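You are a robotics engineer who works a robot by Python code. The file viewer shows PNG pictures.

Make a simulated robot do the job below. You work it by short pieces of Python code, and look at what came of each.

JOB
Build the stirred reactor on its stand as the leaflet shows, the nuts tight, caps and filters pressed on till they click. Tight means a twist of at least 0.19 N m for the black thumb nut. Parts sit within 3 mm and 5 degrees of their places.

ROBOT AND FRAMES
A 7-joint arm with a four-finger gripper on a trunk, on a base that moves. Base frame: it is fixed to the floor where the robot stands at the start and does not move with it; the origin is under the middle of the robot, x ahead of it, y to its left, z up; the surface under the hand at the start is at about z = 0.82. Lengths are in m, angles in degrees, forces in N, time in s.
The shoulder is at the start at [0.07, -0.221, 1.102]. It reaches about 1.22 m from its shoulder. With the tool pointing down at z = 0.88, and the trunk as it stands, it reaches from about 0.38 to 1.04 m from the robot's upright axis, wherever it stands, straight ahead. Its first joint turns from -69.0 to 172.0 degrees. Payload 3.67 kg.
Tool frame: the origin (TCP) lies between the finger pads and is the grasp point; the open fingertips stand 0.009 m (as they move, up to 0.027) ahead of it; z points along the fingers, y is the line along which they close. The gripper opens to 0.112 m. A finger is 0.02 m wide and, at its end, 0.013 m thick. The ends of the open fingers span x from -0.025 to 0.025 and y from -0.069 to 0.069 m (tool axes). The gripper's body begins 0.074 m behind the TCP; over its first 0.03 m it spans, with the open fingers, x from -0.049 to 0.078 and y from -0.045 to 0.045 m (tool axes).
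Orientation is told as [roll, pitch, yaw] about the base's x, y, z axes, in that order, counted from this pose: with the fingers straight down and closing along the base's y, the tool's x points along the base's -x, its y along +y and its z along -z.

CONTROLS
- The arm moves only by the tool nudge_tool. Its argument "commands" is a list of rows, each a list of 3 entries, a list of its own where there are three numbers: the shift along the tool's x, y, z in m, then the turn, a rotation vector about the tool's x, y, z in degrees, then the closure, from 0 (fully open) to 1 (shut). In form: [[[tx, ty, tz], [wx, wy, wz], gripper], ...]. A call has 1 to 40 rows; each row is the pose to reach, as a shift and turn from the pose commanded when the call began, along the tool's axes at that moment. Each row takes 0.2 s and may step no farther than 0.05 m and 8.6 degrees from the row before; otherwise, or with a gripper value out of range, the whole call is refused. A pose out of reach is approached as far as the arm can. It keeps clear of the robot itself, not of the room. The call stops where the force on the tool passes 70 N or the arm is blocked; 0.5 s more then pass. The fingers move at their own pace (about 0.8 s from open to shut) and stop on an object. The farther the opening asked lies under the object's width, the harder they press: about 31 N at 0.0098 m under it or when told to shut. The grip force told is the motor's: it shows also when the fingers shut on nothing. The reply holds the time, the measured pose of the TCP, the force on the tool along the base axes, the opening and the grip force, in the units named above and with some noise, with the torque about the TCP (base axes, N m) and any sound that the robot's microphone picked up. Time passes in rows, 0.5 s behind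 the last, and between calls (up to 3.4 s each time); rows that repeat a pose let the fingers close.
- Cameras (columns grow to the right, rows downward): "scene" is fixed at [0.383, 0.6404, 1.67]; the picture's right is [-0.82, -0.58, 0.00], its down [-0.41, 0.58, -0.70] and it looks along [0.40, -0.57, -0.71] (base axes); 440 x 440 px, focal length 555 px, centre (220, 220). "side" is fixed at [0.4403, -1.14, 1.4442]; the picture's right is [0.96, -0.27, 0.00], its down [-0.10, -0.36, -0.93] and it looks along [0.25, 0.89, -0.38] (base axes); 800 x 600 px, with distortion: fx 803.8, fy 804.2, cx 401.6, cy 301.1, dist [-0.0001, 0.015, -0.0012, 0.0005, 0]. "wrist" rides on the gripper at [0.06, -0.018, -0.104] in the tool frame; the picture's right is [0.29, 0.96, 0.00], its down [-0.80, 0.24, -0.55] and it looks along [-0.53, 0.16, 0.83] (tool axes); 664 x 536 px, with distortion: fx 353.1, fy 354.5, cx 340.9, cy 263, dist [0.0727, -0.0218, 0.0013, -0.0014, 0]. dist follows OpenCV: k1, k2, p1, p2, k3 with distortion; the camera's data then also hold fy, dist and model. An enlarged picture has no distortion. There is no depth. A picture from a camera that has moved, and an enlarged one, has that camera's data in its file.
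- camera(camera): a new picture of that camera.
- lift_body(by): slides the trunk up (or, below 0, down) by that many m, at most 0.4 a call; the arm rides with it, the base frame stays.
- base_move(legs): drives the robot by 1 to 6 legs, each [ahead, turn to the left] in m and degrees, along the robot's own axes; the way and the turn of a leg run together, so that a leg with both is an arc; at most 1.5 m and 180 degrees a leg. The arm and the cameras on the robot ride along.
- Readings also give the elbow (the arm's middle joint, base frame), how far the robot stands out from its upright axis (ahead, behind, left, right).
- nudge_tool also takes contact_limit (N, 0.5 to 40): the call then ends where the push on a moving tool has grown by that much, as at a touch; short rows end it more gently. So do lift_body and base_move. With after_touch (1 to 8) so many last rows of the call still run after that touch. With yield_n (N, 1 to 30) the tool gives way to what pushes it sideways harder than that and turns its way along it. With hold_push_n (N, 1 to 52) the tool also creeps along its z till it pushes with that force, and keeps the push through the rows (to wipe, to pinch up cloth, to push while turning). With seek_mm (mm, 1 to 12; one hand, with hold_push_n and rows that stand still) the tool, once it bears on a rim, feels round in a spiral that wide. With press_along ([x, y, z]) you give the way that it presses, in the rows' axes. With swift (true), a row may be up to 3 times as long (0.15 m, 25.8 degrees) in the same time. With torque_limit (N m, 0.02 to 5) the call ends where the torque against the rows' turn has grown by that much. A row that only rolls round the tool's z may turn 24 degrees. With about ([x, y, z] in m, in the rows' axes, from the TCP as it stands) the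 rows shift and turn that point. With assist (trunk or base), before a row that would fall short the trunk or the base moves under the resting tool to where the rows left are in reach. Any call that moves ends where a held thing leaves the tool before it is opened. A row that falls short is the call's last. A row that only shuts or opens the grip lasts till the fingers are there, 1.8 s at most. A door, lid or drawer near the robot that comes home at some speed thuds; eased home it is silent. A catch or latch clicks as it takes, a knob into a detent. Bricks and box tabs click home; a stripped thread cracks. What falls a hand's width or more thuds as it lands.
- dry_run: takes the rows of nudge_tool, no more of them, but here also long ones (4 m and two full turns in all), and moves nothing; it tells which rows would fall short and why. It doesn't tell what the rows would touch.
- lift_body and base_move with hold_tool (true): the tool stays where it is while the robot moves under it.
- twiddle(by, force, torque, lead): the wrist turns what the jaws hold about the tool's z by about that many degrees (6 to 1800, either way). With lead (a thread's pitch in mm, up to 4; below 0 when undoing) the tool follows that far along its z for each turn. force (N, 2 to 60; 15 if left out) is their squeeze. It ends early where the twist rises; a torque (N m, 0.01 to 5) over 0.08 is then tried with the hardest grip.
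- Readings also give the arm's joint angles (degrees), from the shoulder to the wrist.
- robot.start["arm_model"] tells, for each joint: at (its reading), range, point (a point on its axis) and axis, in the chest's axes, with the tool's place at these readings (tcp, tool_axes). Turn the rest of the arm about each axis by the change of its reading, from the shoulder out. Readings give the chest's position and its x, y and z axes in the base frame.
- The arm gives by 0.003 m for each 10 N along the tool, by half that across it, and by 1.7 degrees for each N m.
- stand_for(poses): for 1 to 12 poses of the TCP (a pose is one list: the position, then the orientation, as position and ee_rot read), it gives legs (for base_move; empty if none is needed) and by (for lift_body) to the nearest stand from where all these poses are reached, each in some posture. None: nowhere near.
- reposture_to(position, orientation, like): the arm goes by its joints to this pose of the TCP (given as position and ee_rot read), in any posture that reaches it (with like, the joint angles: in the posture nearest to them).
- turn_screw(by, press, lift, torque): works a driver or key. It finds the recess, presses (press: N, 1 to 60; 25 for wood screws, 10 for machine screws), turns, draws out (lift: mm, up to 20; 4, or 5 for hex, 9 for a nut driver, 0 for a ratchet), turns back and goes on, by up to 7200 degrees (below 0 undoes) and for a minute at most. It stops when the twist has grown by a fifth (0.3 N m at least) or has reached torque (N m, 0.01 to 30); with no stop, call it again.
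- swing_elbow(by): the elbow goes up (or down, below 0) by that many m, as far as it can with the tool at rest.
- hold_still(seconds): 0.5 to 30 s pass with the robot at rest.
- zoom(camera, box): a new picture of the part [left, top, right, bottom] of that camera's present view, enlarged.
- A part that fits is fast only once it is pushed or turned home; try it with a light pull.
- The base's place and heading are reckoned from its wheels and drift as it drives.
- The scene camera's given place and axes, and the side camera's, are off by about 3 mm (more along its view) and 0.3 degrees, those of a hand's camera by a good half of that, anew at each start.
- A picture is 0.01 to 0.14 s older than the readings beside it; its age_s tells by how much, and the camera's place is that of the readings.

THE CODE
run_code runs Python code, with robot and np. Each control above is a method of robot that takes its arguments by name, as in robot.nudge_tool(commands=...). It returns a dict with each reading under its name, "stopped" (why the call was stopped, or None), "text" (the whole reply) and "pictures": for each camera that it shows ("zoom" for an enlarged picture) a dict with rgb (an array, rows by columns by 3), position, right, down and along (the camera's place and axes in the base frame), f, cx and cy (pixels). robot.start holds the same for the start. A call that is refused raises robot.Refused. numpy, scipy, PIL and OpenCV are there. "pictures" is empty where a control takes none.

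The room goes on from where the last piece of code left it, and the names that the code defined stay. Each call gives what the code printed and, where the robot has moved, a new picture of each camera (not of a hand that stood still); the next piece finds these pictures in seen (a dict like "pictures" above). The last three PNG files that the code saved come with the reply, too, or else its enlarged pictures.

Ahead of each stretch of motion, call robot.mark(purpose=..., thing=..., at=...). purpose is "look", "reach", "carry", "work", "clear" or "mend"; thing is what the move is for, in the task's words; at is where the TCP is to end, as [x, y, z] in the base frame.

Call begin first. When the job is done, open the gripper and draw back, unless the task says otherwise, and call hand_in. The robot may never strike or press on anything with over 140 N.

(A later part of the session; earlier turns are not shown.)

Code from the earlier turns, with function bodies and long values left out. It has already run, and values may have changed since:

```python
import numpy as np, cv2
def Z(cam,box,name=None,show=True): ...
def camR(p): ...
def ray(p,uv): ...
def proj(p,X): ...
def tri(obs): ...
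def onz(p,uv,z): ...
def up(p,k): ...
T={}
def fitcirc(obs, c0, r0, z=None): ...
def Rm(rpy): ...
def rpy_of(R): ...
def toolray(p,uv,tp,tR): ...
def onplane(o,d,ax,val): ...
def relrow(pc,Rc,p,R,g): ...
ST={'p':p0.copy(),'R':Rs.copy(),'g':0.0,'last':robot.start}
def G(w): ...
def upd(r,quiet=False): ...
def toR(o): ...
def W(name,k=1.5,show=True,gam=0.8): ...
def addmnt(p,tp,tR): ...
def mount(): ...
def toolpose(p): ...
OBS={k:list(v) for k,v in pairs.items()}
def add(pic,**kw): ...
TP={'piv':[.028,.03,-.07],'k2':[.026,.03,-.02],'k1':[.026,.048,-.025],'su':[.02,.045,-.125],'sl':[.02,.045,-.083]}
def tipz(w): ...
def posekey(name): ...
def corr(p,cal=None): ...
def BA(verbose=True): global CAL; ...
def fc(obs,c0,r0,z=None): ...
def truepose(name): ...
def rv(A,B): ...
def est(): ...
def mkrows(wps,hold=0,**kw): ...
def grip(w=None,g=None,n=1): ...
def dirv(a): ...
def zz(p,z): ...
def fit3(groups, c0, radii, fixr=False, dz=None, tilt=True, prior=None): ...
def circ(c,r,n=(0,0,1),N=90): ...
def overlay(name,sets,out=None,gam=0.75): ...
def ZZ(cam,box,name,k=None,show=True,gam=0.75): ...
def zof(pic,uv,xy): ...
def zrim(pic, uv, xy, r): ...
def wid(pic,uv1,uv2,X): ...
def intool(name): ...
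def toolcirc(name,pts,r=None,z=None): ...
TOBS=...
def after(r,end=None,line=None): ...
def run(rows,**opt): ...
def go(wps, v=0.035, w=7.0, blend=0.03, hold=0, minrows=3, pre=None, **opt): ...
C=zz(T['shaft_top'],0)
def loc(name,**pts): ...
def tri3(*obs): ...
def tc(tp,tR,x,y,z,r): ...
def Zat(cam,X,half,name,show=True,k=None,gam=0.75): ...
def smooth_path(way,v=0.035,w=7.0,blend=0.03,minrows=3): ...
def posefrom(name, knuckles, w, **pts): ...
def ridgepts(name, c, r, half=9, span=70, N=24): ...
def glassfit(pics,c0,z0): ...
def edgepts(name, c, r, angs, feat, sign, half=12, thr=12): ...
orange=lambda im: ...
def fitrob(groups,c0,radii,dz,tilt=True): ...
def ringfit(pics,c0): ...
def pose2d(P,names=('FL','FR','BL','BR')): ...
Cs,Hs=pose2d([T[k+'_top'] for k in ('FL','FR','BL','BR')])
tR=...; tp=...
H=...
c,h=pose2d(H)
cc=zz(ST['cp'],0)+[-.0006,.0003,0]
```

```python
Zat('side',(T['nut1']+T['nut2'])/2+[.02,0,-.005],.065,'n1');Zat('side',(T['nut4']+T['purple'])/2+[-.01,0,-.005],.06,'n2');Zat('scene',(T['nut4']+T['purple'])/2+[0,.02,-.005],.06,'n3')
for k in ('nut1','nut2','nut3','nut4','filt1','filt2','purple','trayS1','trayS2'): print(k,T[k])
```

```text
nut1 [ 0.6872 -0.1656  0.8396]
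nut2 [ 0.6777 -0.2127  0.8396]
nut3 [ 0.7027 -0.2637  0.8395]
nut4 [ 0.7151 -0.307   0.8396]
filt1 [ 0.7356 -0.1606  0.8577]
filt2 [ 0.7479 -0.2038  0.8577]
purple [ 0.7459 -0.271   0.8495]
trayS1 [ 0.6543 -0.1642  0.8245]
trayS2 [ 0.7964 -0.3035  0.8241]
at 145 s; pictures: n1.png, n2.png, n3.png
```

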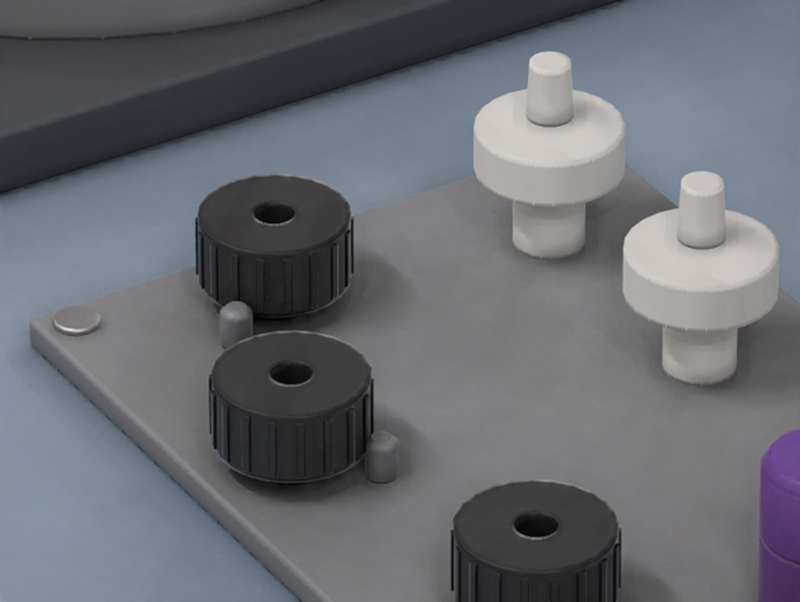

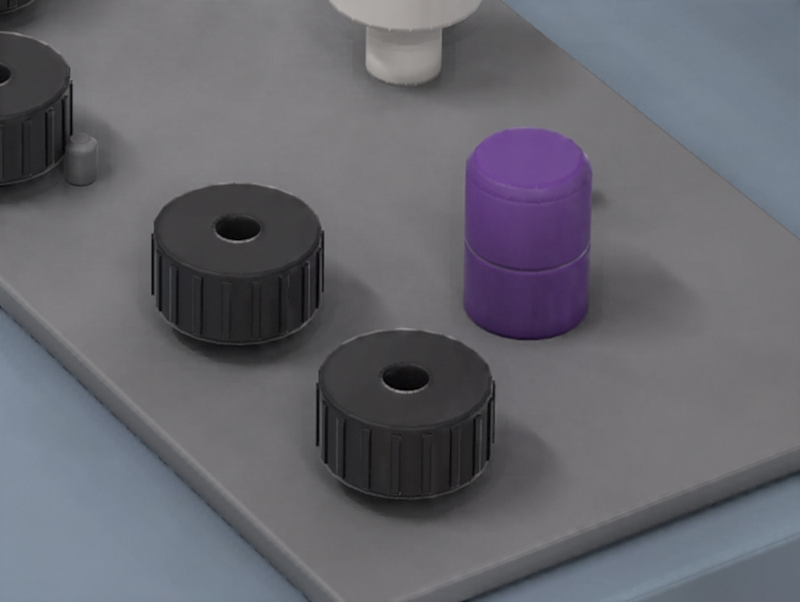

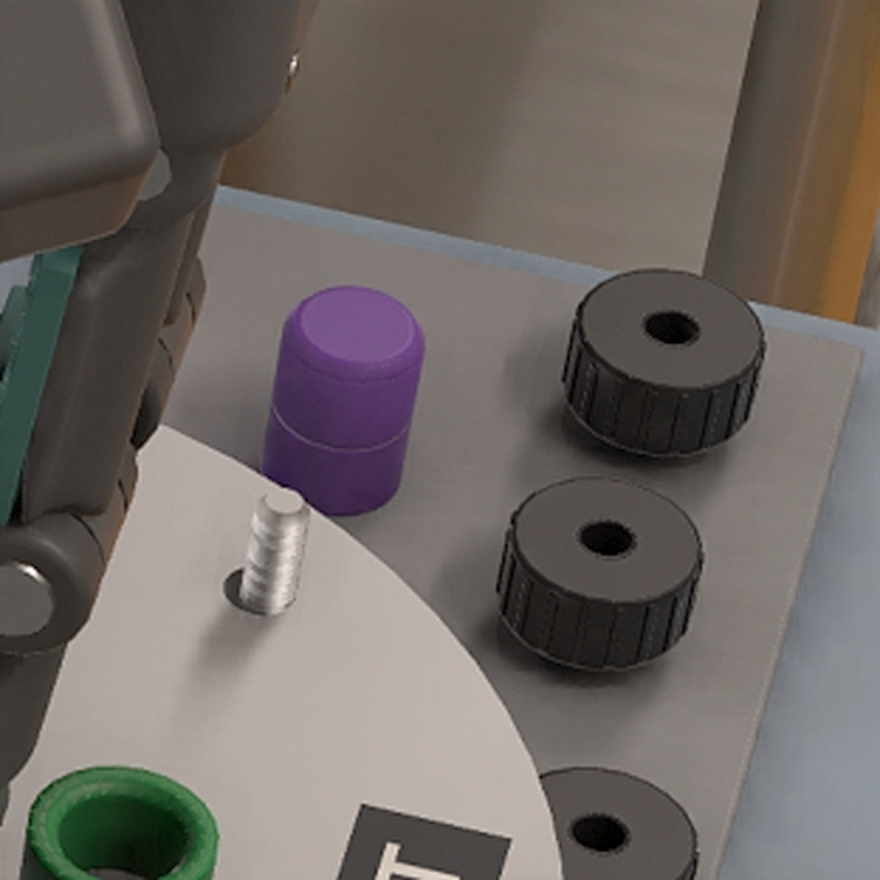

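```python
n4=tri3(('n2',(405,378)),('n3',(671,327))); n3=tri3(('n2',(237,227)),('n3',(607,538))); pu=tri3(('n2',(529,158)),('n3',(356,324)))
print('nut d',wid('n2',(318,410),(493,410),n4),'hole',wid('n2',(381,378),(430,378),n4),'knurl bottom',zrim('n2',(405,499),n4,.012))
print('purple d',wid('n2',(465,220),(592,220),pu),'bottom',zrim('n2',(526,339),pu,.009),'line',zrim('n2',(527,270),pu,.009))
f1=T['filt1']; print('filter disc',wid('n1',(473,150),(625,150),f1),'top',zrim('n1',(549,167),f1,.012),'bot',zrim('n1',(549,205),f1,.012),'foot',wid('n1',(513,225),(586,225),f1),zrim('n1',(549,257),f1,.006),'stem',wid('n1',(527,100),(572,100),f1))
pegs=[tri3(('n1',(236,308)),('c2',(583,642))),onz(corr('n1'),(382,440),.8292),onz(corr('c2'),(391,301),.8292)]; print(pegs)
def handparts(w):
    P=[]; tz=tipz(w)
    for sx in (1,-1):
        for sy in (1,-1):
            P.append((sorted([sx*.005,sx*.025]),sorted([sy*w/2,sy*(w/2+.013)]),-tz,0,'finger'))
            P.append((sorted([sx*.004,sx*.027]),sorted([sy*(w/2+.004),sy*(w/2+.021)]),.0405-tz,0,'knuckle'))
            P.append((sorted([sx*.005,sx*.025]),sorted([sy*(min(w/2,.014)+.002),sy*max(w/2+.02,.036)]),.06-tz,0,'link'))
    P+=[([-.029,.029],[-.042,.042],.068,0,'body'),([-.049,-.028],[-.022,.022],.083,0,'box'),([.028,.088],[-.014,.014],.088,-16.7,'camera')]
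    return P
def clearance(p,yaw,w,obs):
    R=Rm([0,0,yaw]); best=(9,None,None)
    for nm,(x,y,r,zt) in obs.items():
        q=R.T@(np.array([x,y,0])-zz(p,0))
        for xs,ys,h,a,pn in handparts(w):
            if p[2]+h>zt+.001: continue
            c,s=np.cos(np.radians(a)),np.sin(np.radians(a)); u,v=q[0]*c+q[1]*s,-q[0]*s+q[1]*c
            d=np.hypot(max(xs[0]-u,0,u-xs[1]),max(ys[0]-v,0,v-ys[1]))-r
            if d<best[0]: best=(d,nm,pn)
    return best
OB={k:(T[k][0],T[k][1],.0125,.8396) for k in ('nut1','nut2','nut3','nut4')}
OB.update({k:(T[k][0],T[k][1],.0122,.858) for k in ('filt1','filt2')}); OB['purple']=(pu[0],pu[1],.009,.850)
OB.update({'peg%d'%i:(p[0],p[1],.0025,.8295) for i,p in enumerate(pegs)})
OB.update({k:(T[k+'_top'][0],T[k+'_top'][1],.0098,T[k+'_top'][2]) for k in ('yel','blu','grn','red')}); OB['reactor']=(Cs[0],Cs[1],.081,1.03)
def scan(p,w,obs,yaws=range(-120,70,10)):
    print(' '.join('%d:%.0f(%s)'%(y,c[0]*1000,c[1]) for y in yaws for c in [clearance(p,y,w,obs)]))
o=dict(OB)
for k in ('nut1','nut2','nut3','nut4'):
    del o[k]; print(k); scan(zz(T[k],.859),.034,o)
```

```text
tri [ 0.7152 -0.3071  0.8396] [0.03, 0.03]
tri [ 0.7027 -0.2637  0.8397] [0.09, 0.09]
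tri [ 0.7457 -0.2719  0.8493] [0.03, 0.03]
nut d 0.025164572901393515 hole 0.007053251760758513 knurl bottom 0.8273188749224287
purple d 0.01885942618593958 bottom 0.8235647818658809 line 0.8356841162209933
filter disc 0.02492133867291318 top 0.8447429971183762 bot 0.8375895494498431 foot 0.01195011512091835 0.8240849568681465 stem 0.007385855014193877
tri [ 0.6775 -0.1771  0.83  ] [0.45, 0.45]
[array([ 0.6775, -0.1771,  0.83  ]), array([ 0.6908, -0.2194,  0.8292]), array([ 0.761 , -0.2474,  0.8292])]
nut1
-120:-13(reactor) -110:-12(reactor) -100:-13(reactor) -90:-10(reactor) -80:-2(reactor) -70:3(nut2) -60:-1(nut2) -50:-4(nut2) -40:-2(filt1) -30:2(filt1) -20:5(nut2) -10:6(nut2) 0:5(nut2) 10:2(nut2) 20:-2(nut2) 30:-3(nut2) 40:-0(nut2) 50:-2(filt1) 60:-2(filt1)
nut2
-120:6(nut3) -110:6(nut3) -100:9(nut3) -90:13(nut3) -80:17(nut3) -70:21(nut3) -60:22(nut3) -50:18(nut3) -40:14(nut3) -30:10(nut3) -20:6(nut3) -10:5(nut3) 0:8(nut3) 10:12(nut3) 20:14(nut3) 30:14(nut3) 40:13(nut3) 50:9(nut3) 60:6(nut3)
nut3
-120:-6(nut4) -110:-1(nut4) -100:3(nut4) -90:4(purple) -80:2(purple) -70:-1(purple) -60:-4(purple) -50:-0(purple) -40:-0(nut4) -30:-5(nut4) -20:-6(nut4) -10:-2(nut4) 0:1(nut4) 10:2(nut4) 20:3(nut4) 30:-1(purple) 40:-4(purple) 50:-5(nut4) 60:-6(nut4)
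nut4
-120:13(purple) -110:9(purple) -100:6(purple) -90:1(purple) -80:-1(purple) -70:2(purple) -60:5(purple) -50:7(purple) -40:8(purple) -30:7(purple) -20:4(purple) -10:1(purple) 0:-1(purple) 10:2(purple) 20:7(purple) 30:10(purple) 40:14(purple) 50:18(purple) 60:13(purple)
at 145 s; pictures: none, as the robot has not moved
```

```python
OB['purple']=(pu[0],pu[1],.0094,.850)
o=dict(OB)
for k in ('nut2','nut1','nut4','nut3'):
    del o[k]; print(k); scan(zz(T[k],.859),.033,o,range(-90,55,5))
for y in (0,20,30):
    rows,_=mkrows([(zz(ST['cp'],1.08),),(zz(T['nut2'],1.06),y),(zz(T['nut2'],.859),y)],v=.03); print(y,robot.dry_run(commands=rows)['text'])
rows,_=mkrows([(zz(ST['cp'],1.08),),(zz(T['nut4'],1.06),30),(zz(T['nut4'],.859),30)],v=.03); print(robot.dry_run(commands=rows)['text'])
```

```text
nut2
-90:11(nut1) -85:9(nut1) -80:7(nut1) -75:5(nut1) -70:3(nut1) -65:1(nut1) -60:-1(nut1) -55:-3(nut1) -50:-3(nut1) -45:-2(nut1) -40:0(nut1) -35:2(nut1) -30:3(nut1) -25:5(nut1) -20:5(nut1) -15:6(nut3) -10:6(nut3) -5:6(nut1) 0:5(nut1) 5:4(nut1) 10:3(nut1) 15:1(nut1) 20:-1(nut1) 25:-3(nut1) 30:-3(nut1) 35:-2(nut1) 40:0(nut1) 45:2(nut1) 50:5(nut1)
nut1
-90:-10(reactor) -85:-7(reactor) -80:-2(reactor) -75:3(reactor) -70:6(filt1) -65:4(filt1) -60:3(filt1) -55:1(filt1) -50:-1(filt1) -45:-2(filt1) -40:-2(filt1) -35:-0(filt1) -30:2(filt1) -25:5(filt1) -20:7(filt1) -15:8(filt1) -10:10(filt1) -5:12(filt1) 0:14(filt1) 5:16(filt1) 10:15(filt1) 15:12(filt1) 20:10(filt1) 25:9(filt1) 30:7(filt1) 35:5(filt1) 40:3(filt1) 45:1(filt1) 50:-1(filt1)
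nut4
-90:1(purple) -85:-1(purple) -80:-1(purple) -75:-0(purple) -70:2(purple) -65:4(purple) -60:5(purple) -55:5(nut3) -50:4(nut3) -45:2(nut3) -40:-0(nut3) -35:-2(nut3) -30:-5(nut3) -25:-6(nut3) -20:-5(nut3) -15:-3(nut3) -10:-2(nut3) -5:-1(purple) 0:-2(purple) 5:-0(purple) 10:2(purple) 15:4(nut3) 20:3(nut3) 25:2(nut3) 30:2(nut3) 35:1(nut3) 40:-1(nut3) 45:-3(nut3) 50:-5(nut3)
nut3
-90:4(purple) -85:3(purple) -80:2(purple) -75:0(purple) -70:-1(purple) -65:-3(purple) -60:-4(purple) -55:-3(purple) -50:-0(purple) -45:2(purple) -40:4(purple) -35:6(purple) -30:7(purple) -25:9(purple) -20:11(purple) -15:14(purple) -10:15(purple) -5:13(purple) 0:10(purple) 5:8(purple) 10:7(purple) 15:5(purple) 20:3(purple) 25:1(purple) 30:-1(purple) 35:-4(purple) 40:-4(purple) 45:-3(purple) 50:-1(purple)
0 every row is in reach
20 every row is in reach
30 every row is in reach
every row is in reach
at 145 s; pictures: scene, wrist, side
```

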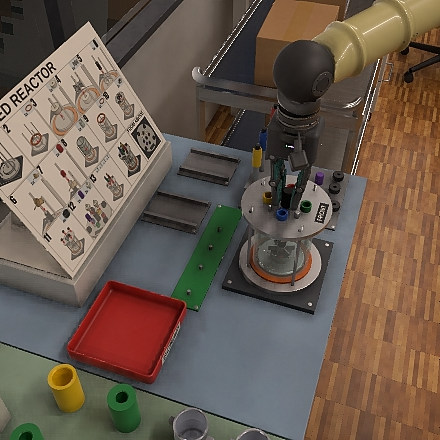

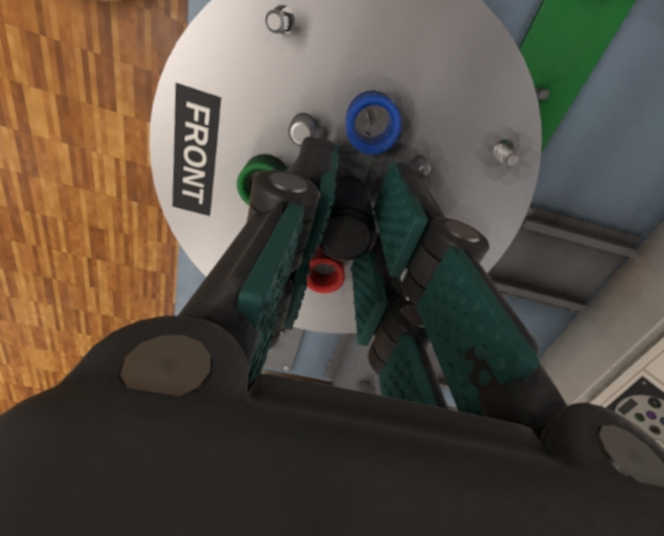

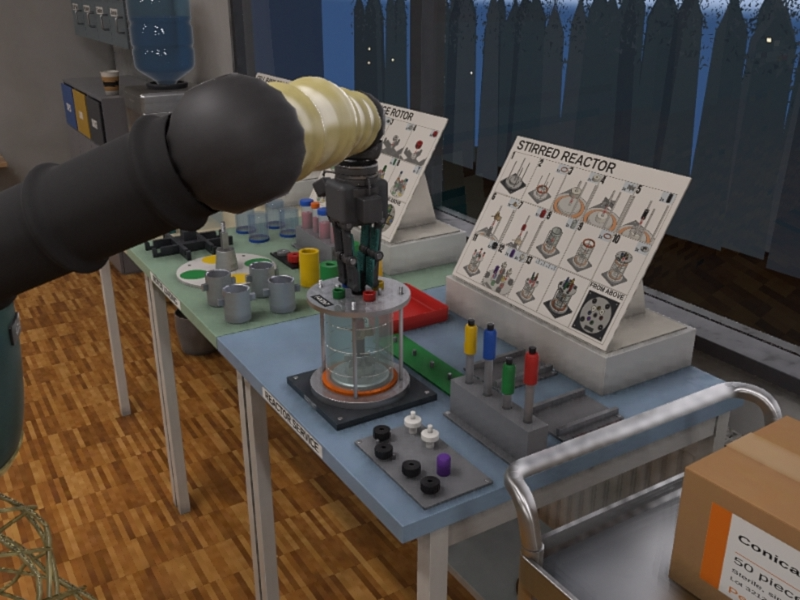

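```python
cs=zz(ST['cp'],0)
robot.mark(purpose='clear',thing='lid',at=list(zz(cs,1.068)))
go([(zz(cs,1.068),)],v=0.02,pre=0.033)
pn=zz(T['nut1'],.8590)
robot.mark(purpose='reach',thing='black thumb nut 1',at=list(pn))
go([(zz(pn,1.07),-25),(zz(pn,.99),-10),(pn,)],blend=0.035,v=0.03)
ZZ('wrist',[200,80,560,360],'w26');Zat('side',zz(Cs,.995),.095,'l1');Zat('scene',zz(Cs,.995),.09,'l2')
```

```text
rows 6 t 147.1 pos [0.6923, -0.0075, 1.0692] rot [0.0, 0.2, -74.0] F [-0.6, -0.3, -0.4] T [-0.03, -0.01, 0.03] w 0.0332 gf 0.0 | stop: None
    joints allow a turn about the tool's z of: [240.0, -140.0]
    j [119.7, 28.8, 73.6, 102.4, 115.2, 83.6, -37.6] chest z 1.102
    est [ 0.6921 -0.0083  1.0686] [ -0.04   0.17 -74.01] est-cmd mm [ 0.21 -0.37  0.64] read-cam [0.34 1.64 1.12]
rows 19 t 151.1 pos [0.6858, -0.1667, 0.8601] rot [0.1, 0.2, -10.3] F [0.1, 0.1, -0.2] T [0.01, -0.02, -0.02] w 0.0332 gf 0.0 | stop: None
    joints allow a turn about the tool's z of: [280.0, -60.0]
    j [104.3, 45.9, 69.8, 112.2, 95.8, 77.2, -106.0] chest z 1.1006
    est [ 0.6864 -0.1658  0.8596] [  0.07   0.14 -10.22] est-cmd mm [-0.82 -0.13  0.64] read-cam [-1.16 -1.9   0.92]
at 151 s; pictures: scene, wrist, side, w26.png, l1.png, l2.png
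```

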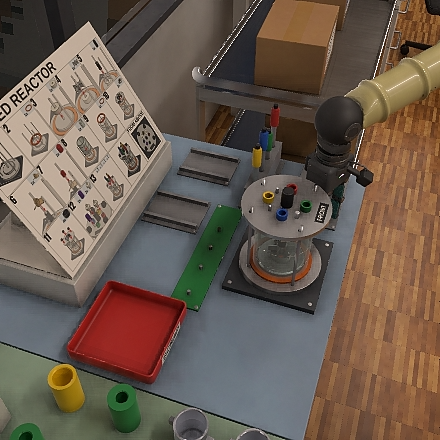

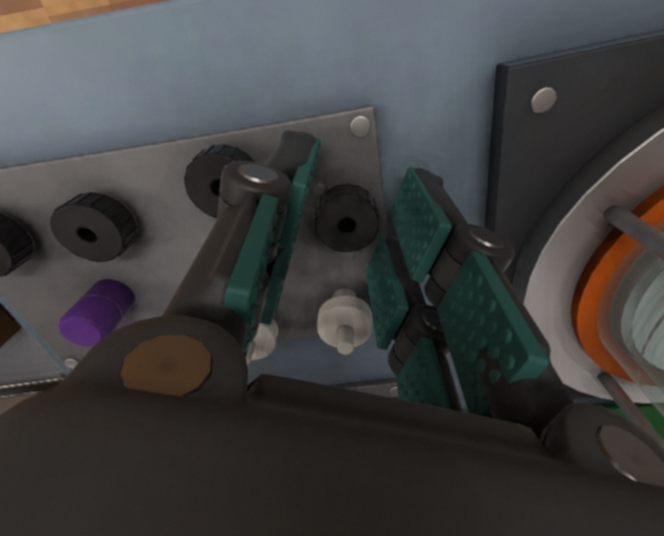

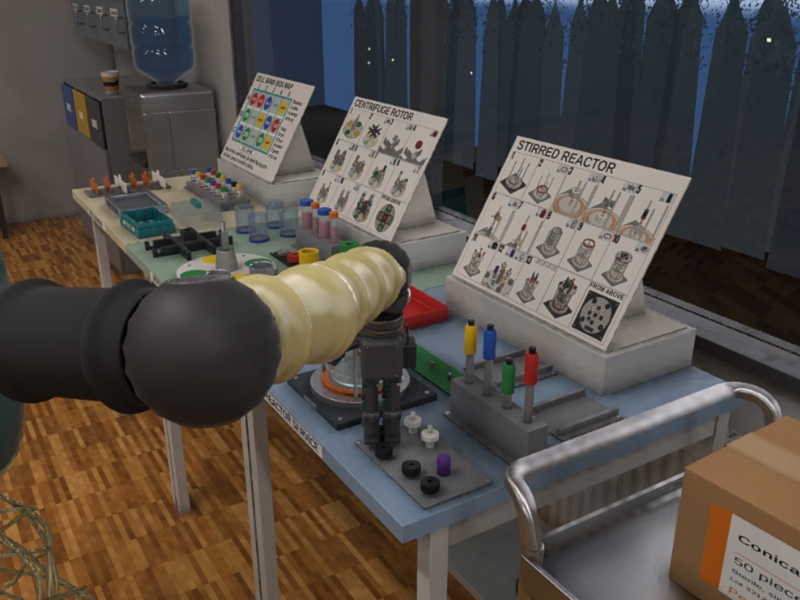

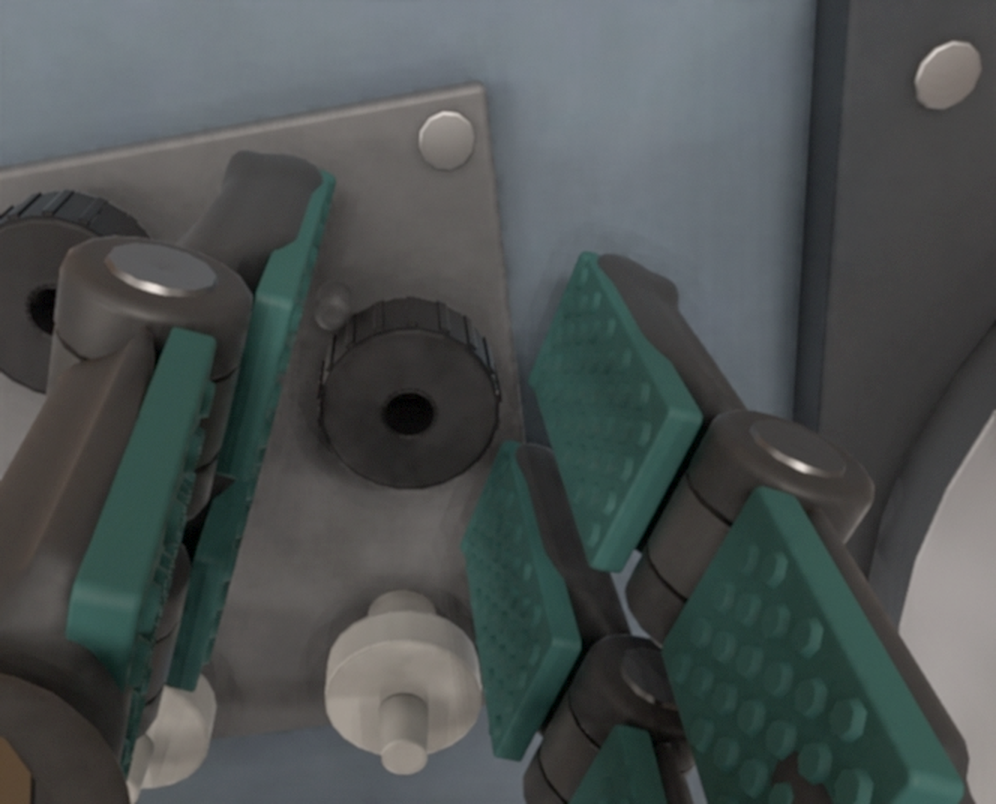

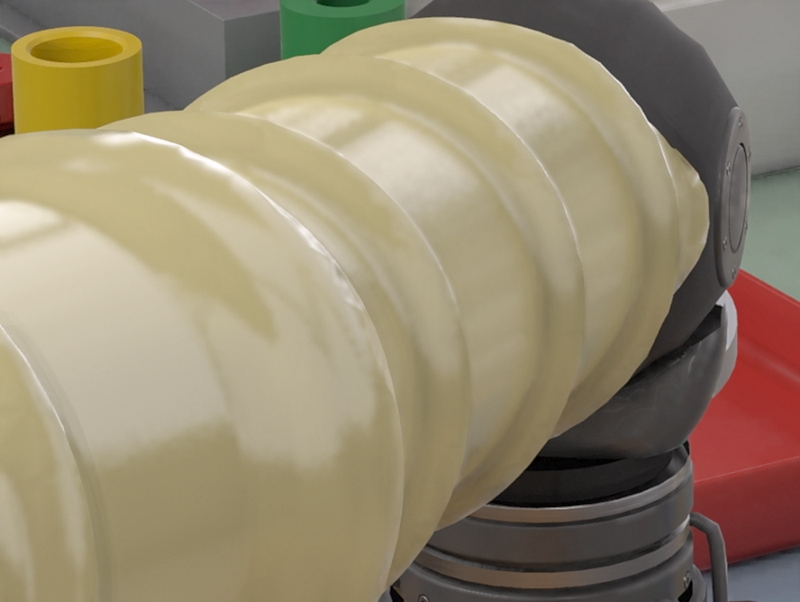

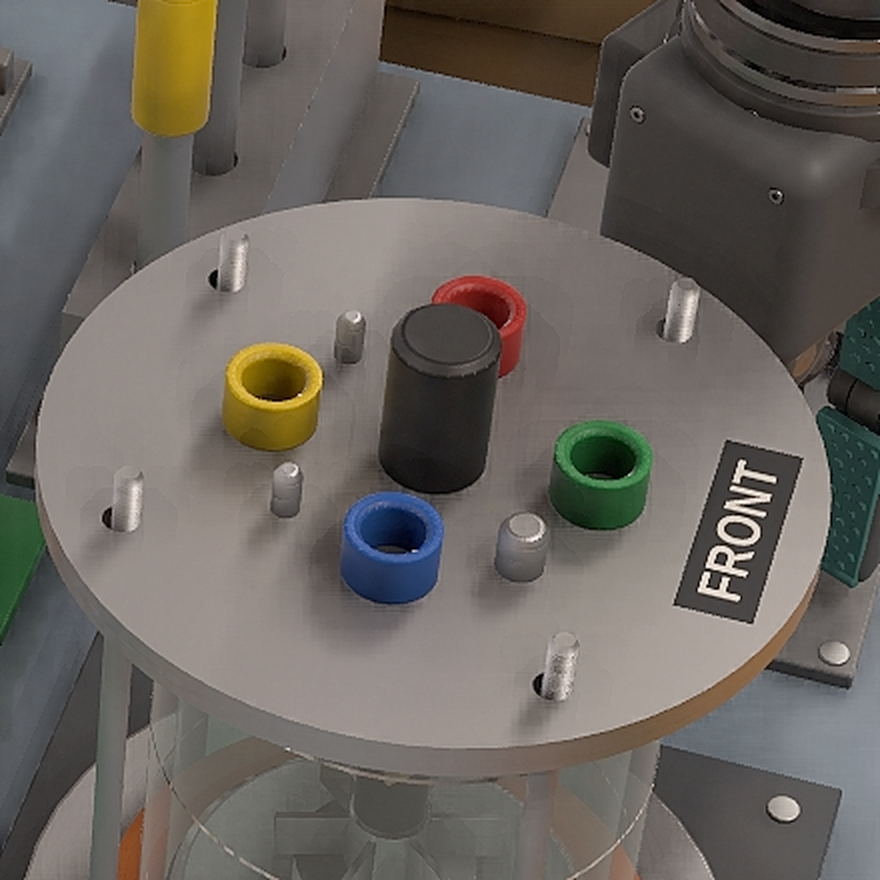

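```python
tp,tR=loc('w26',nut1=(408,413),trayS1=(446,140),scr_FR=(947,75),filt1=(404,756)); print(tR.T@(T['nut1']-tp)*1000)
grip(0.016)
S=zz(T['FR_top'],0)
robot.mark(purpose='carry',thing='black thumb nut 1',at=list(zz(S,1.037)))
go([(zz(ST['cp'],1.062),),(zz(S,1.062),),(zz(S,1.0435),)],blend=0.03,v=0.03)
ZZ('wrist',[100,0,664,380],'w27',k=2);Zat('side',zz(S,1.02),.06,'d1');Zat('scene',zz(S,1.02),.06,'d2')
```

```text
loc [ 0.6857 -0.166   0.8602] [  0.07   0.13 -10.21] shift mm [-1.2  -1.2   1.04] max res 0.8 true-cmd [-1.45 -0.41  1.23]
[-1.4039  0.6344 20.5936]
t 151.9 pos [0.6868, -0.1648, 0.8599] rot [0.2, 0.1, -10.3] F [1.2, 0.9, 2.3] T [0.01, -0.02, -0.01] w 0.0227 gf 17.8 | stop: None
    mean force: [0.63, 0.64, 0.72] / joints allow a turn about the tool's z of: [280.0, -60.0]
    j [104.4, 45.9, 69.8, 112.2, 95.8, 77.2, -105.9] chest z 1.1006
    est [ 0.6866 -0.1648  0.8602] [  0.12   0.13 -10.2 ] est-cmd mm [-0.56  0.85  1.21] read-cam [ 0.33 -0.07 -0.61]
rows 15 t 155.2 pos [0.668, -0.0726, 1.045] rot [0.1, 0.2, -10.3] F [1.0, -0.3, -0.5] T [0.02, 0.01, -0.02] w 0.0227 gf 18.3 | stop: None
    joints allow a turn about the tool's z of: [310.0, -70.0]
    j [115.1, 37.4, 77.9, 109.3, 110.0, 86.9, -100.5] chest z 1.1008
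    est [ 0.668  -0.0722  1.0441] [  0.05   0.12 -10.15] est-cmd mm [-2.37 -1.04  0.59] read-cam [-0.05 -0.9   1.82]
at 155 s; pictures: scene, wrist, side, w27.png, d1.png, d2.png
```

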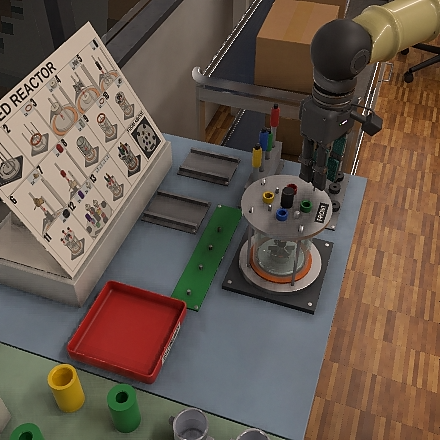

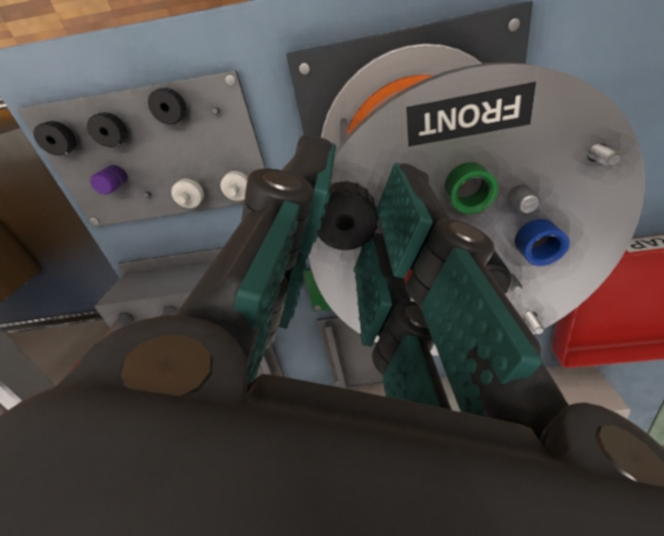

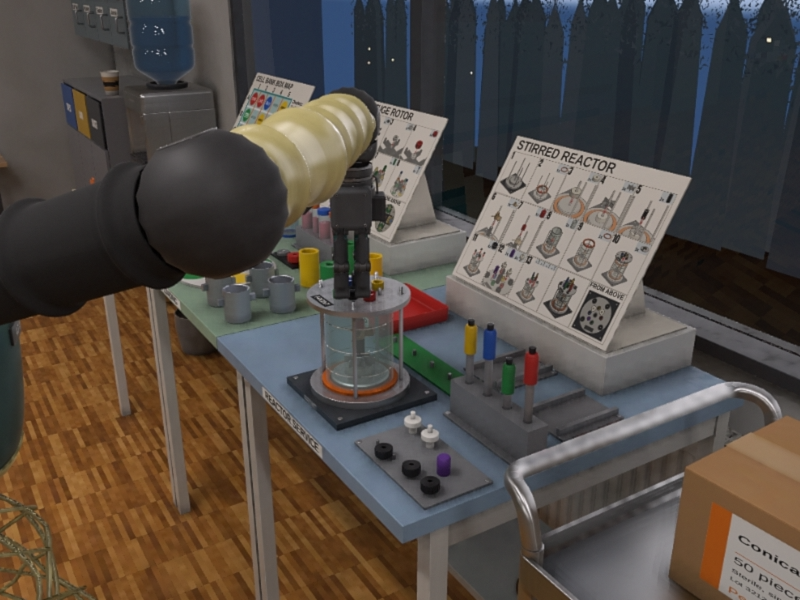

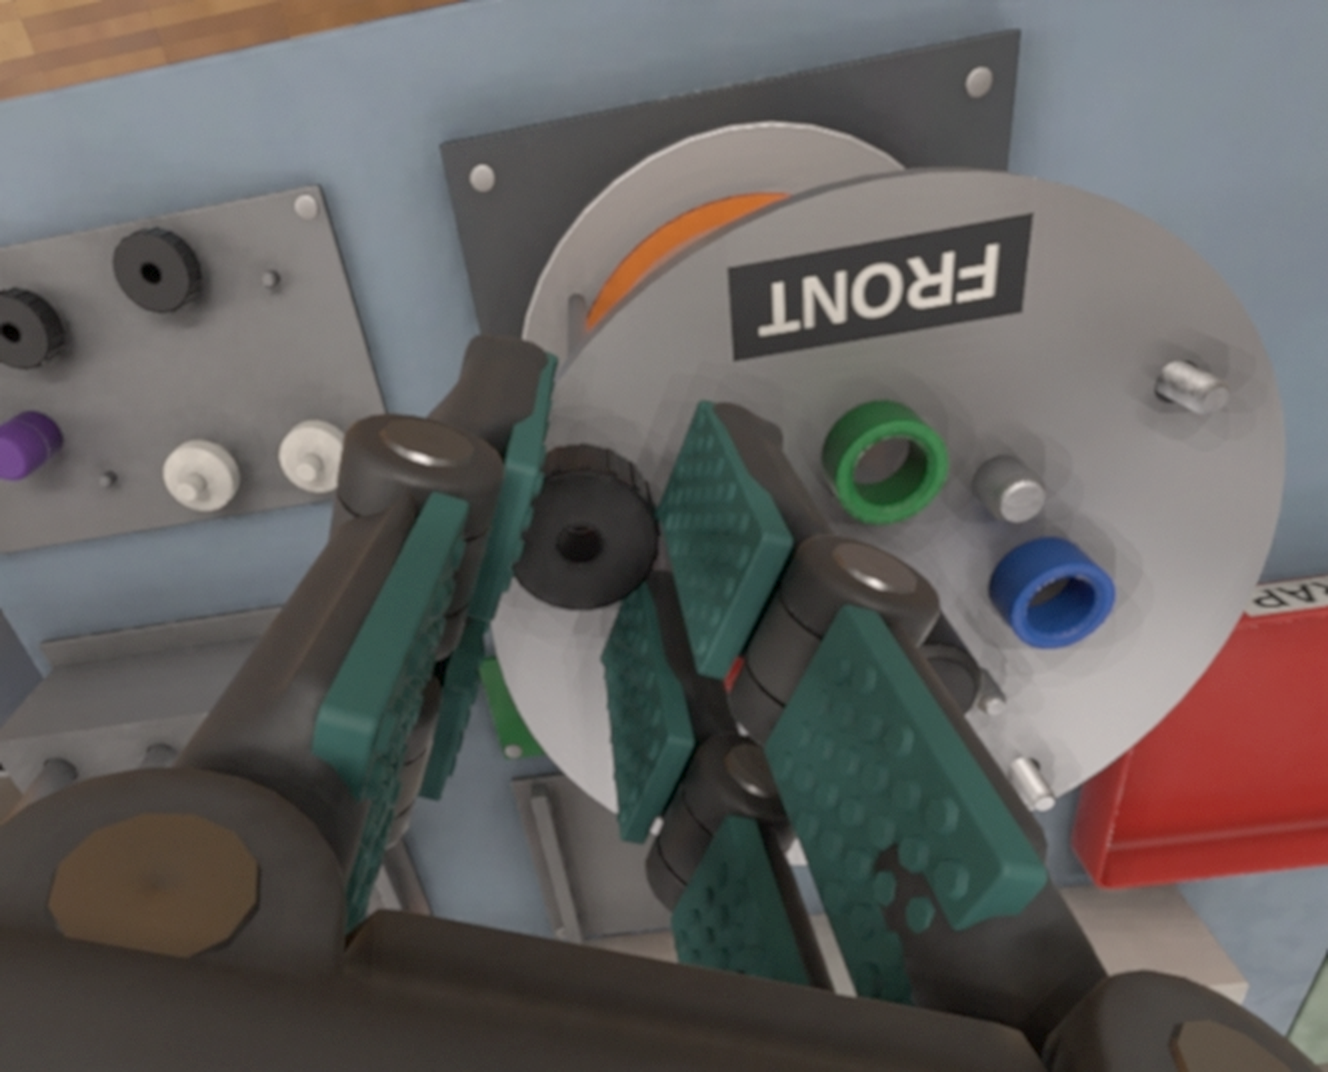

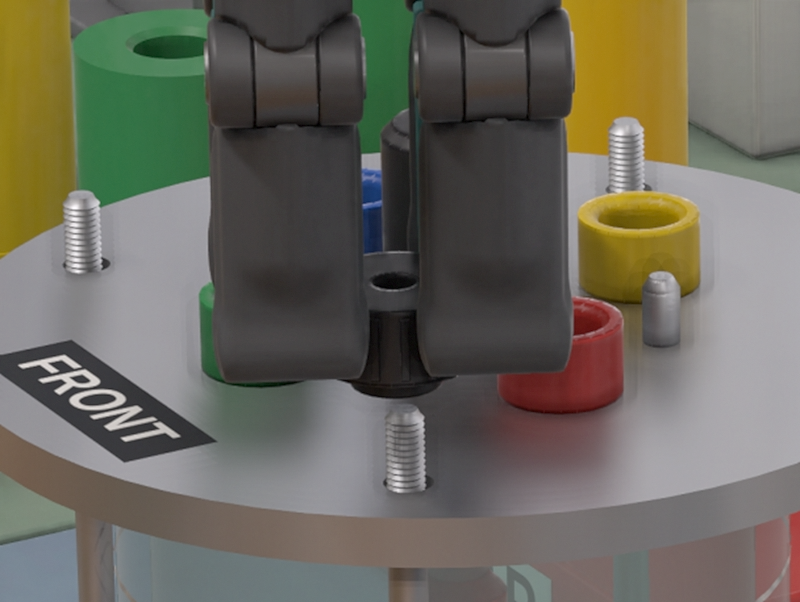

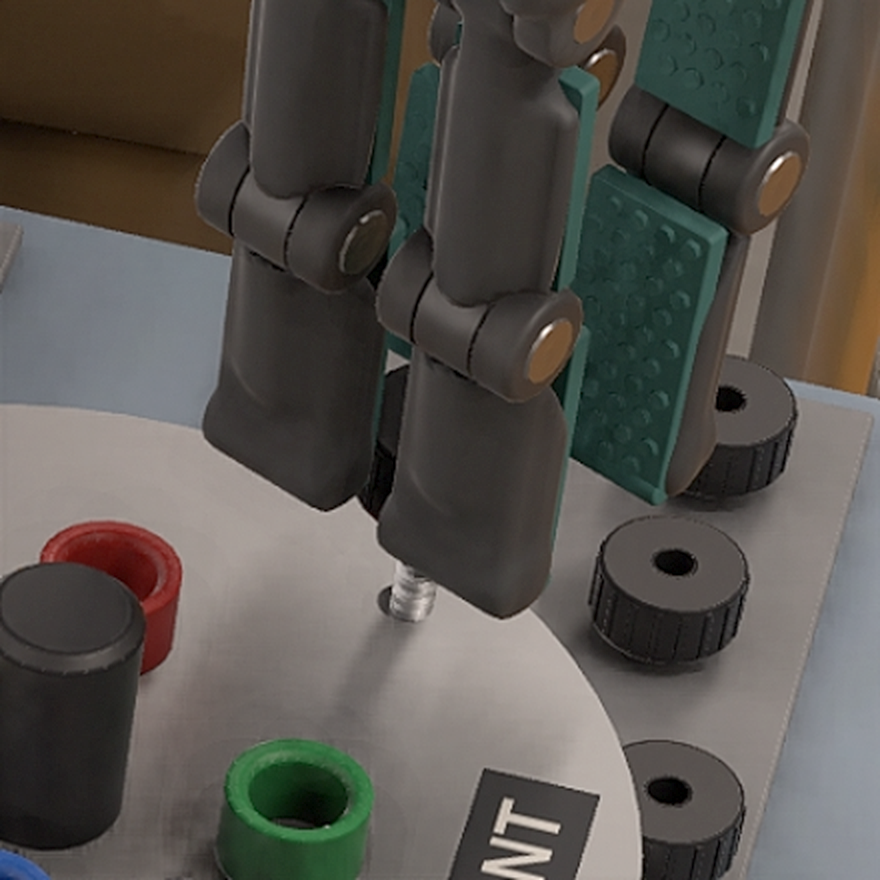

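```python
add('l2',Lg=(603,452),Ly=(274,374),Lb=(394,524),LpP=(526,523),LpL=(287,468),LpR=(352,316),Lk=(446,335))
add('d1',Ly=(639,212),LpR=(661,276),FR_top=(405,409),FL_top=(82,195),BL_top=(626,121),h27=(393,281))
add('w27',Lg=(891,470),Lb=(1059,606),LpP=(1021,497),LpL=(995,707),FL_top=(1213,398),BL_top=(1044,802),scr_FR=(483,177),scr_FL=(979,81),trayS1=(306,206),nut2=(150,272),filt1=(308,468),filt2=(189,492),h27=(579,543))
OBS['redcap_top']=[o for o in OBS['redcap_top'] if o[0]!='w12']
TP['k5']=[.026,.024,-.022]
TOBS+=[('d2','k5',1,1,(549,351)),('d2','k5',1,-1,(781,182))]
import io,contextlib
def BAq(names):
    f=io.StringIO()
    with contextlib.redirect_stdout(f): BA(names)
    print('\n'.join(l for l in f.getvalue().split('\n') if not l.startswith(' pose')))
BAq(['Lg','Ly','Lb','LpP','LpL','LpR','h27','FR_top','FL_top','BL_top','BR_top'])
tp,tR=truepose('w27'); print(tp,ST['cp'],tR.T@(T['h27']-tp)*1000)
```

```text
rms 0.5502001686147908
scene [ 1.34 -0.19  3.67] [-0.079 -0.151  0.296] sd [0.86 0.93 1.47]
side [1.23 0.12 1.87] [-0.067 -0.021  0.001] sd [1.29 1.65 1.83]
wrist [-1.44 -0.25  2.54] [-0.009  0.102 -0.076] sd [0.13 0.2  0.43]
  outlier filt1 w27 [-1.1  2.9]
  outlier knob_top w1a [0.7 2.8]
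  outlier nut4 w1 [-1.6  2. ]
  outlier to2 g4a [-3.6 -0.5]
FL_top [0.6405 0.0327 1.0026] [0.29 0.3  0.5 ]
BL_top [0.7334 0.0426 1.0027] [0.29 0.3  0.5 ]
FR_top [ 0.6705 -0.071   1.0026] [0.32 0.39 0.51]
BR_top [ 0.7544 -0.0296  1.0024] [0.32 0.37 0.51]
Lg [ 0.6597 -0.0173  1.0025] [0.38 0.39 0.64]
Ly [0.7251 0.0013 1.0024] [0.33 0.42 0.52]
Lb [0.6833 0.0243 1.0024] [0.36 0.38 0.58]
LpP [0.6625 0.0083 1.0016] [0.38 0.39 0.61]
LpL [0.7092 0.0221 1.0014] [0.37 0.38 0.59]
LpR [ 0.7222 -0.0241  1.0012] [0.33 0.42 0.52]
h27 [ 0.6691 -0.0722  1.0238] [0.36 0.49 0.57]

[ 0.6685 -0.0719  1.045 ] [ 0.6704 -0.0711  1.0435] [-0.7317 -0.2325 21.179 ]
at 155 s; pictures: none, as the robot has not moved
```

```python
cs=zz(ST['cp'],0)+[.0004,.0007,0]
go([(zz(cs,1.041),),(zz(cs,1.030),)],v=0.002,blend=0.001,contact_limit=4)
Zat('side',zz(S,1.01),.04,'t1')
X=tri3(('t1',(400,300)),('t1',(400,300))) if False else None
```

```text
rows 9 t 157.8 pos [0.6693, -0.0715, 1.0298] rot [0.1, 0.2, -10.3] F [-0.6, -0.3, 0.6] T [0.04, 0.01, 0.03] w 0.0227 gf 17.8 | stop: stopped in row 9: the force on the tool changed by as much as was asked; the commanded pose now lies on the row's line, as far along as the tool got
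    joints allow a turn about the tool's z of: [310.0, -70.0] / stopped in row 9: the force on the tool changed by as much as was asked; the commanded pose now lies on the row's line, as far along as the tool got
    j [113.6, 37.4, 78.0, 109.7, 108.6, 86.4, -100.1] chest z 1.104
    est [ 0.6695 -0.0714  1.0307] [ -0.01   0.17 -10.14] est-cmd mm [-1.27 -0.99  0.  ] read-cam [-0.44 -0.2  -1.74]
at 158 s; pictures: scene, wrist, side, t1.png
```

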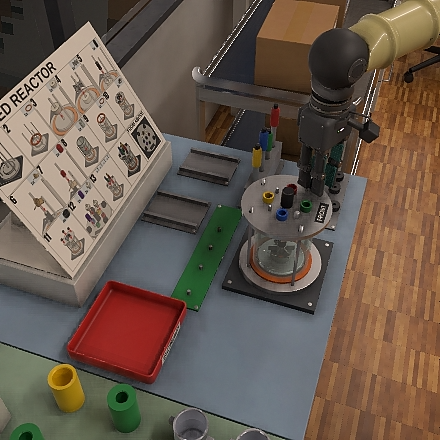

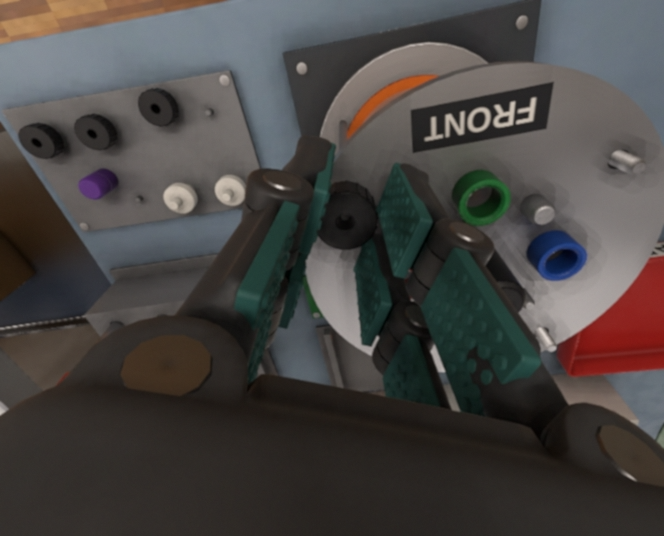

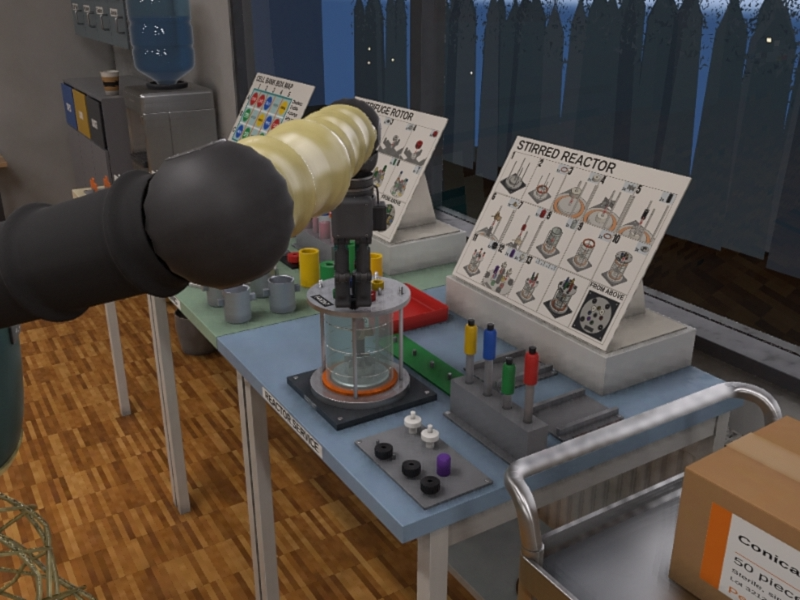

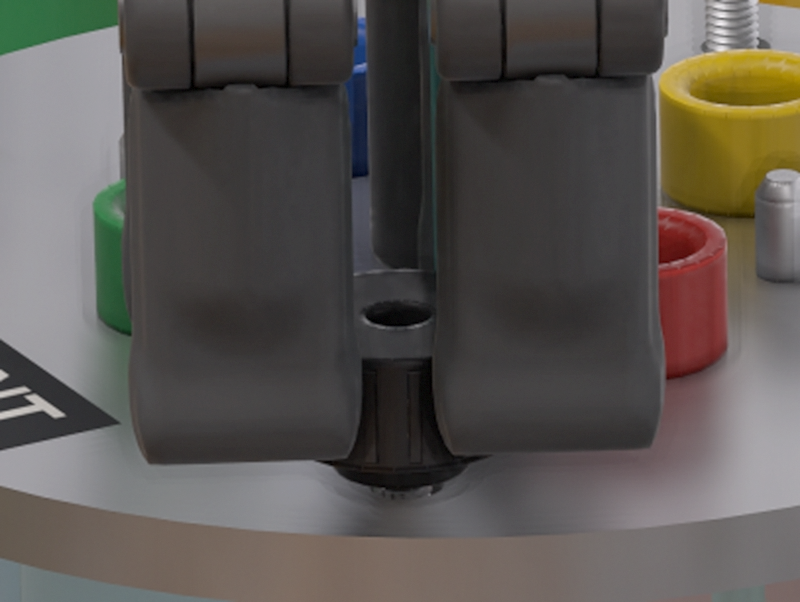

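```python
ZZ('wrist',[100,0,664,380],'w28',k=2)
print('nut top',zof('t1',(397,313),S))
Zat('scene',zz(S,1.01),.06,'t2')
```

```text
nut top 1.0093139432704943
at 158 s; pictures: w28.png, t2.png
```

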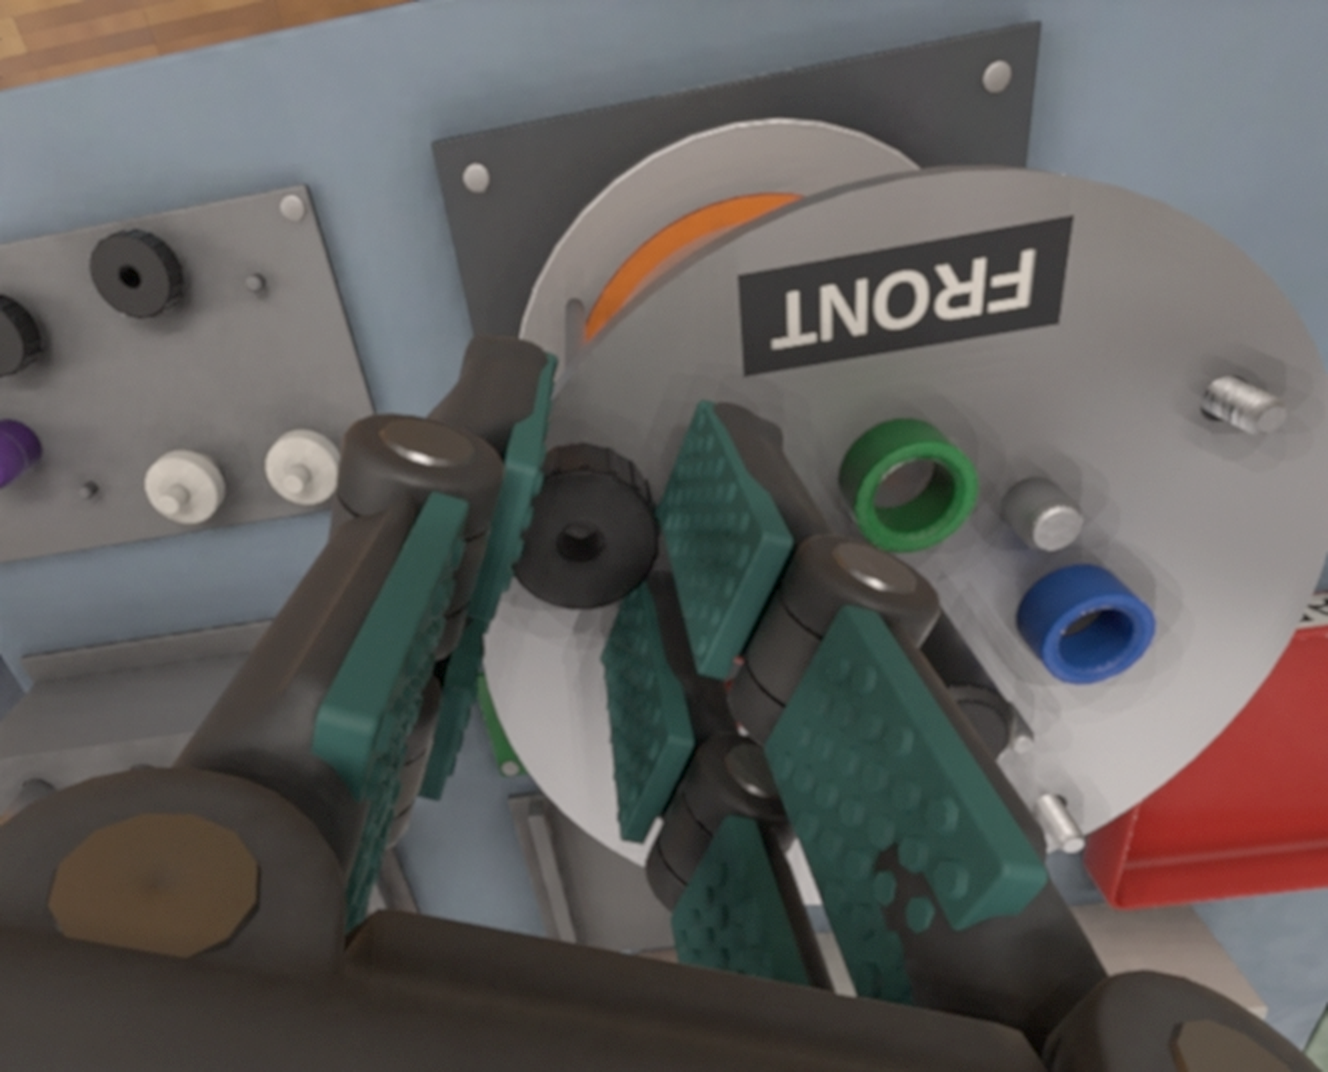

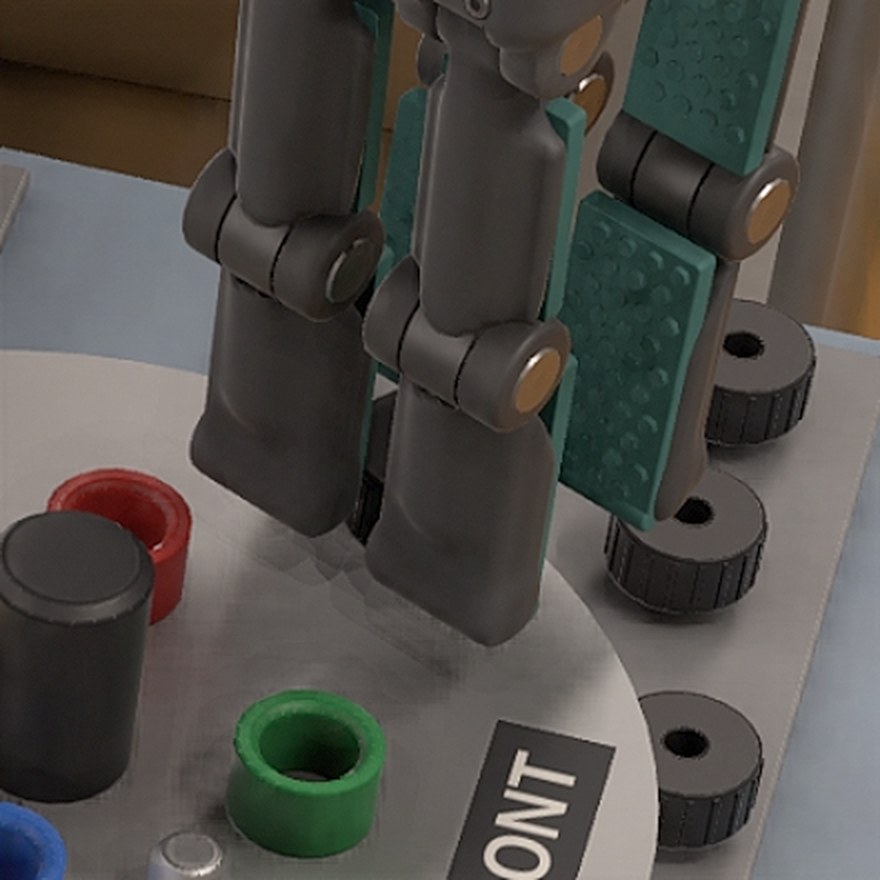

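```python
def tw(**kw):
    r=robot.twiddle(**kw); upd(r); ep,eR=est(); ST['ep'],ST['eR']=ep,eR; ST['g']=G(r['width'])
    print('    est',ep,np.round(rpy_of(eR),2),'cp was',ST['cp'],np.round(rpy_of(ST['cR']),2)); return r
robot.mark(purpose='work',thing='black thumb nut 1',at=list(zz(S,1.030)))
r=tw(by=360,force=12,lead=0.2,torque=0.06)
Zat('side',zz(S,1.01),.05,'t1');Zat('scene',zz(S,1.01),.06,'t2')
```

```text
t 174.4 pos [0.6698, -0.0712, 1.0299] rot [0.1, 0.1, 170.0] F [-0.8, -1.4, 1.4] T [0.02, -0.06, -0.01] w 0.0344 gf 0.1 | stop: None
    mean force: [-0.36, -1.23, 0.42] / fingers rolled: 360.0 / strokes: 3
    j [134.1, 29.2, 51.7, 109.7, 123.4, 68.2, 70.8] chest z 1.1034
    est [ 0.6693 -0.0708  1.0303] [  0.03   0.05 169.81] cp was [ 0.6708 -0.0704  1.0307] [  0.   0. -10.]
at 174 s; pictures: scene, wrist, side, t1.png, t2.png
```

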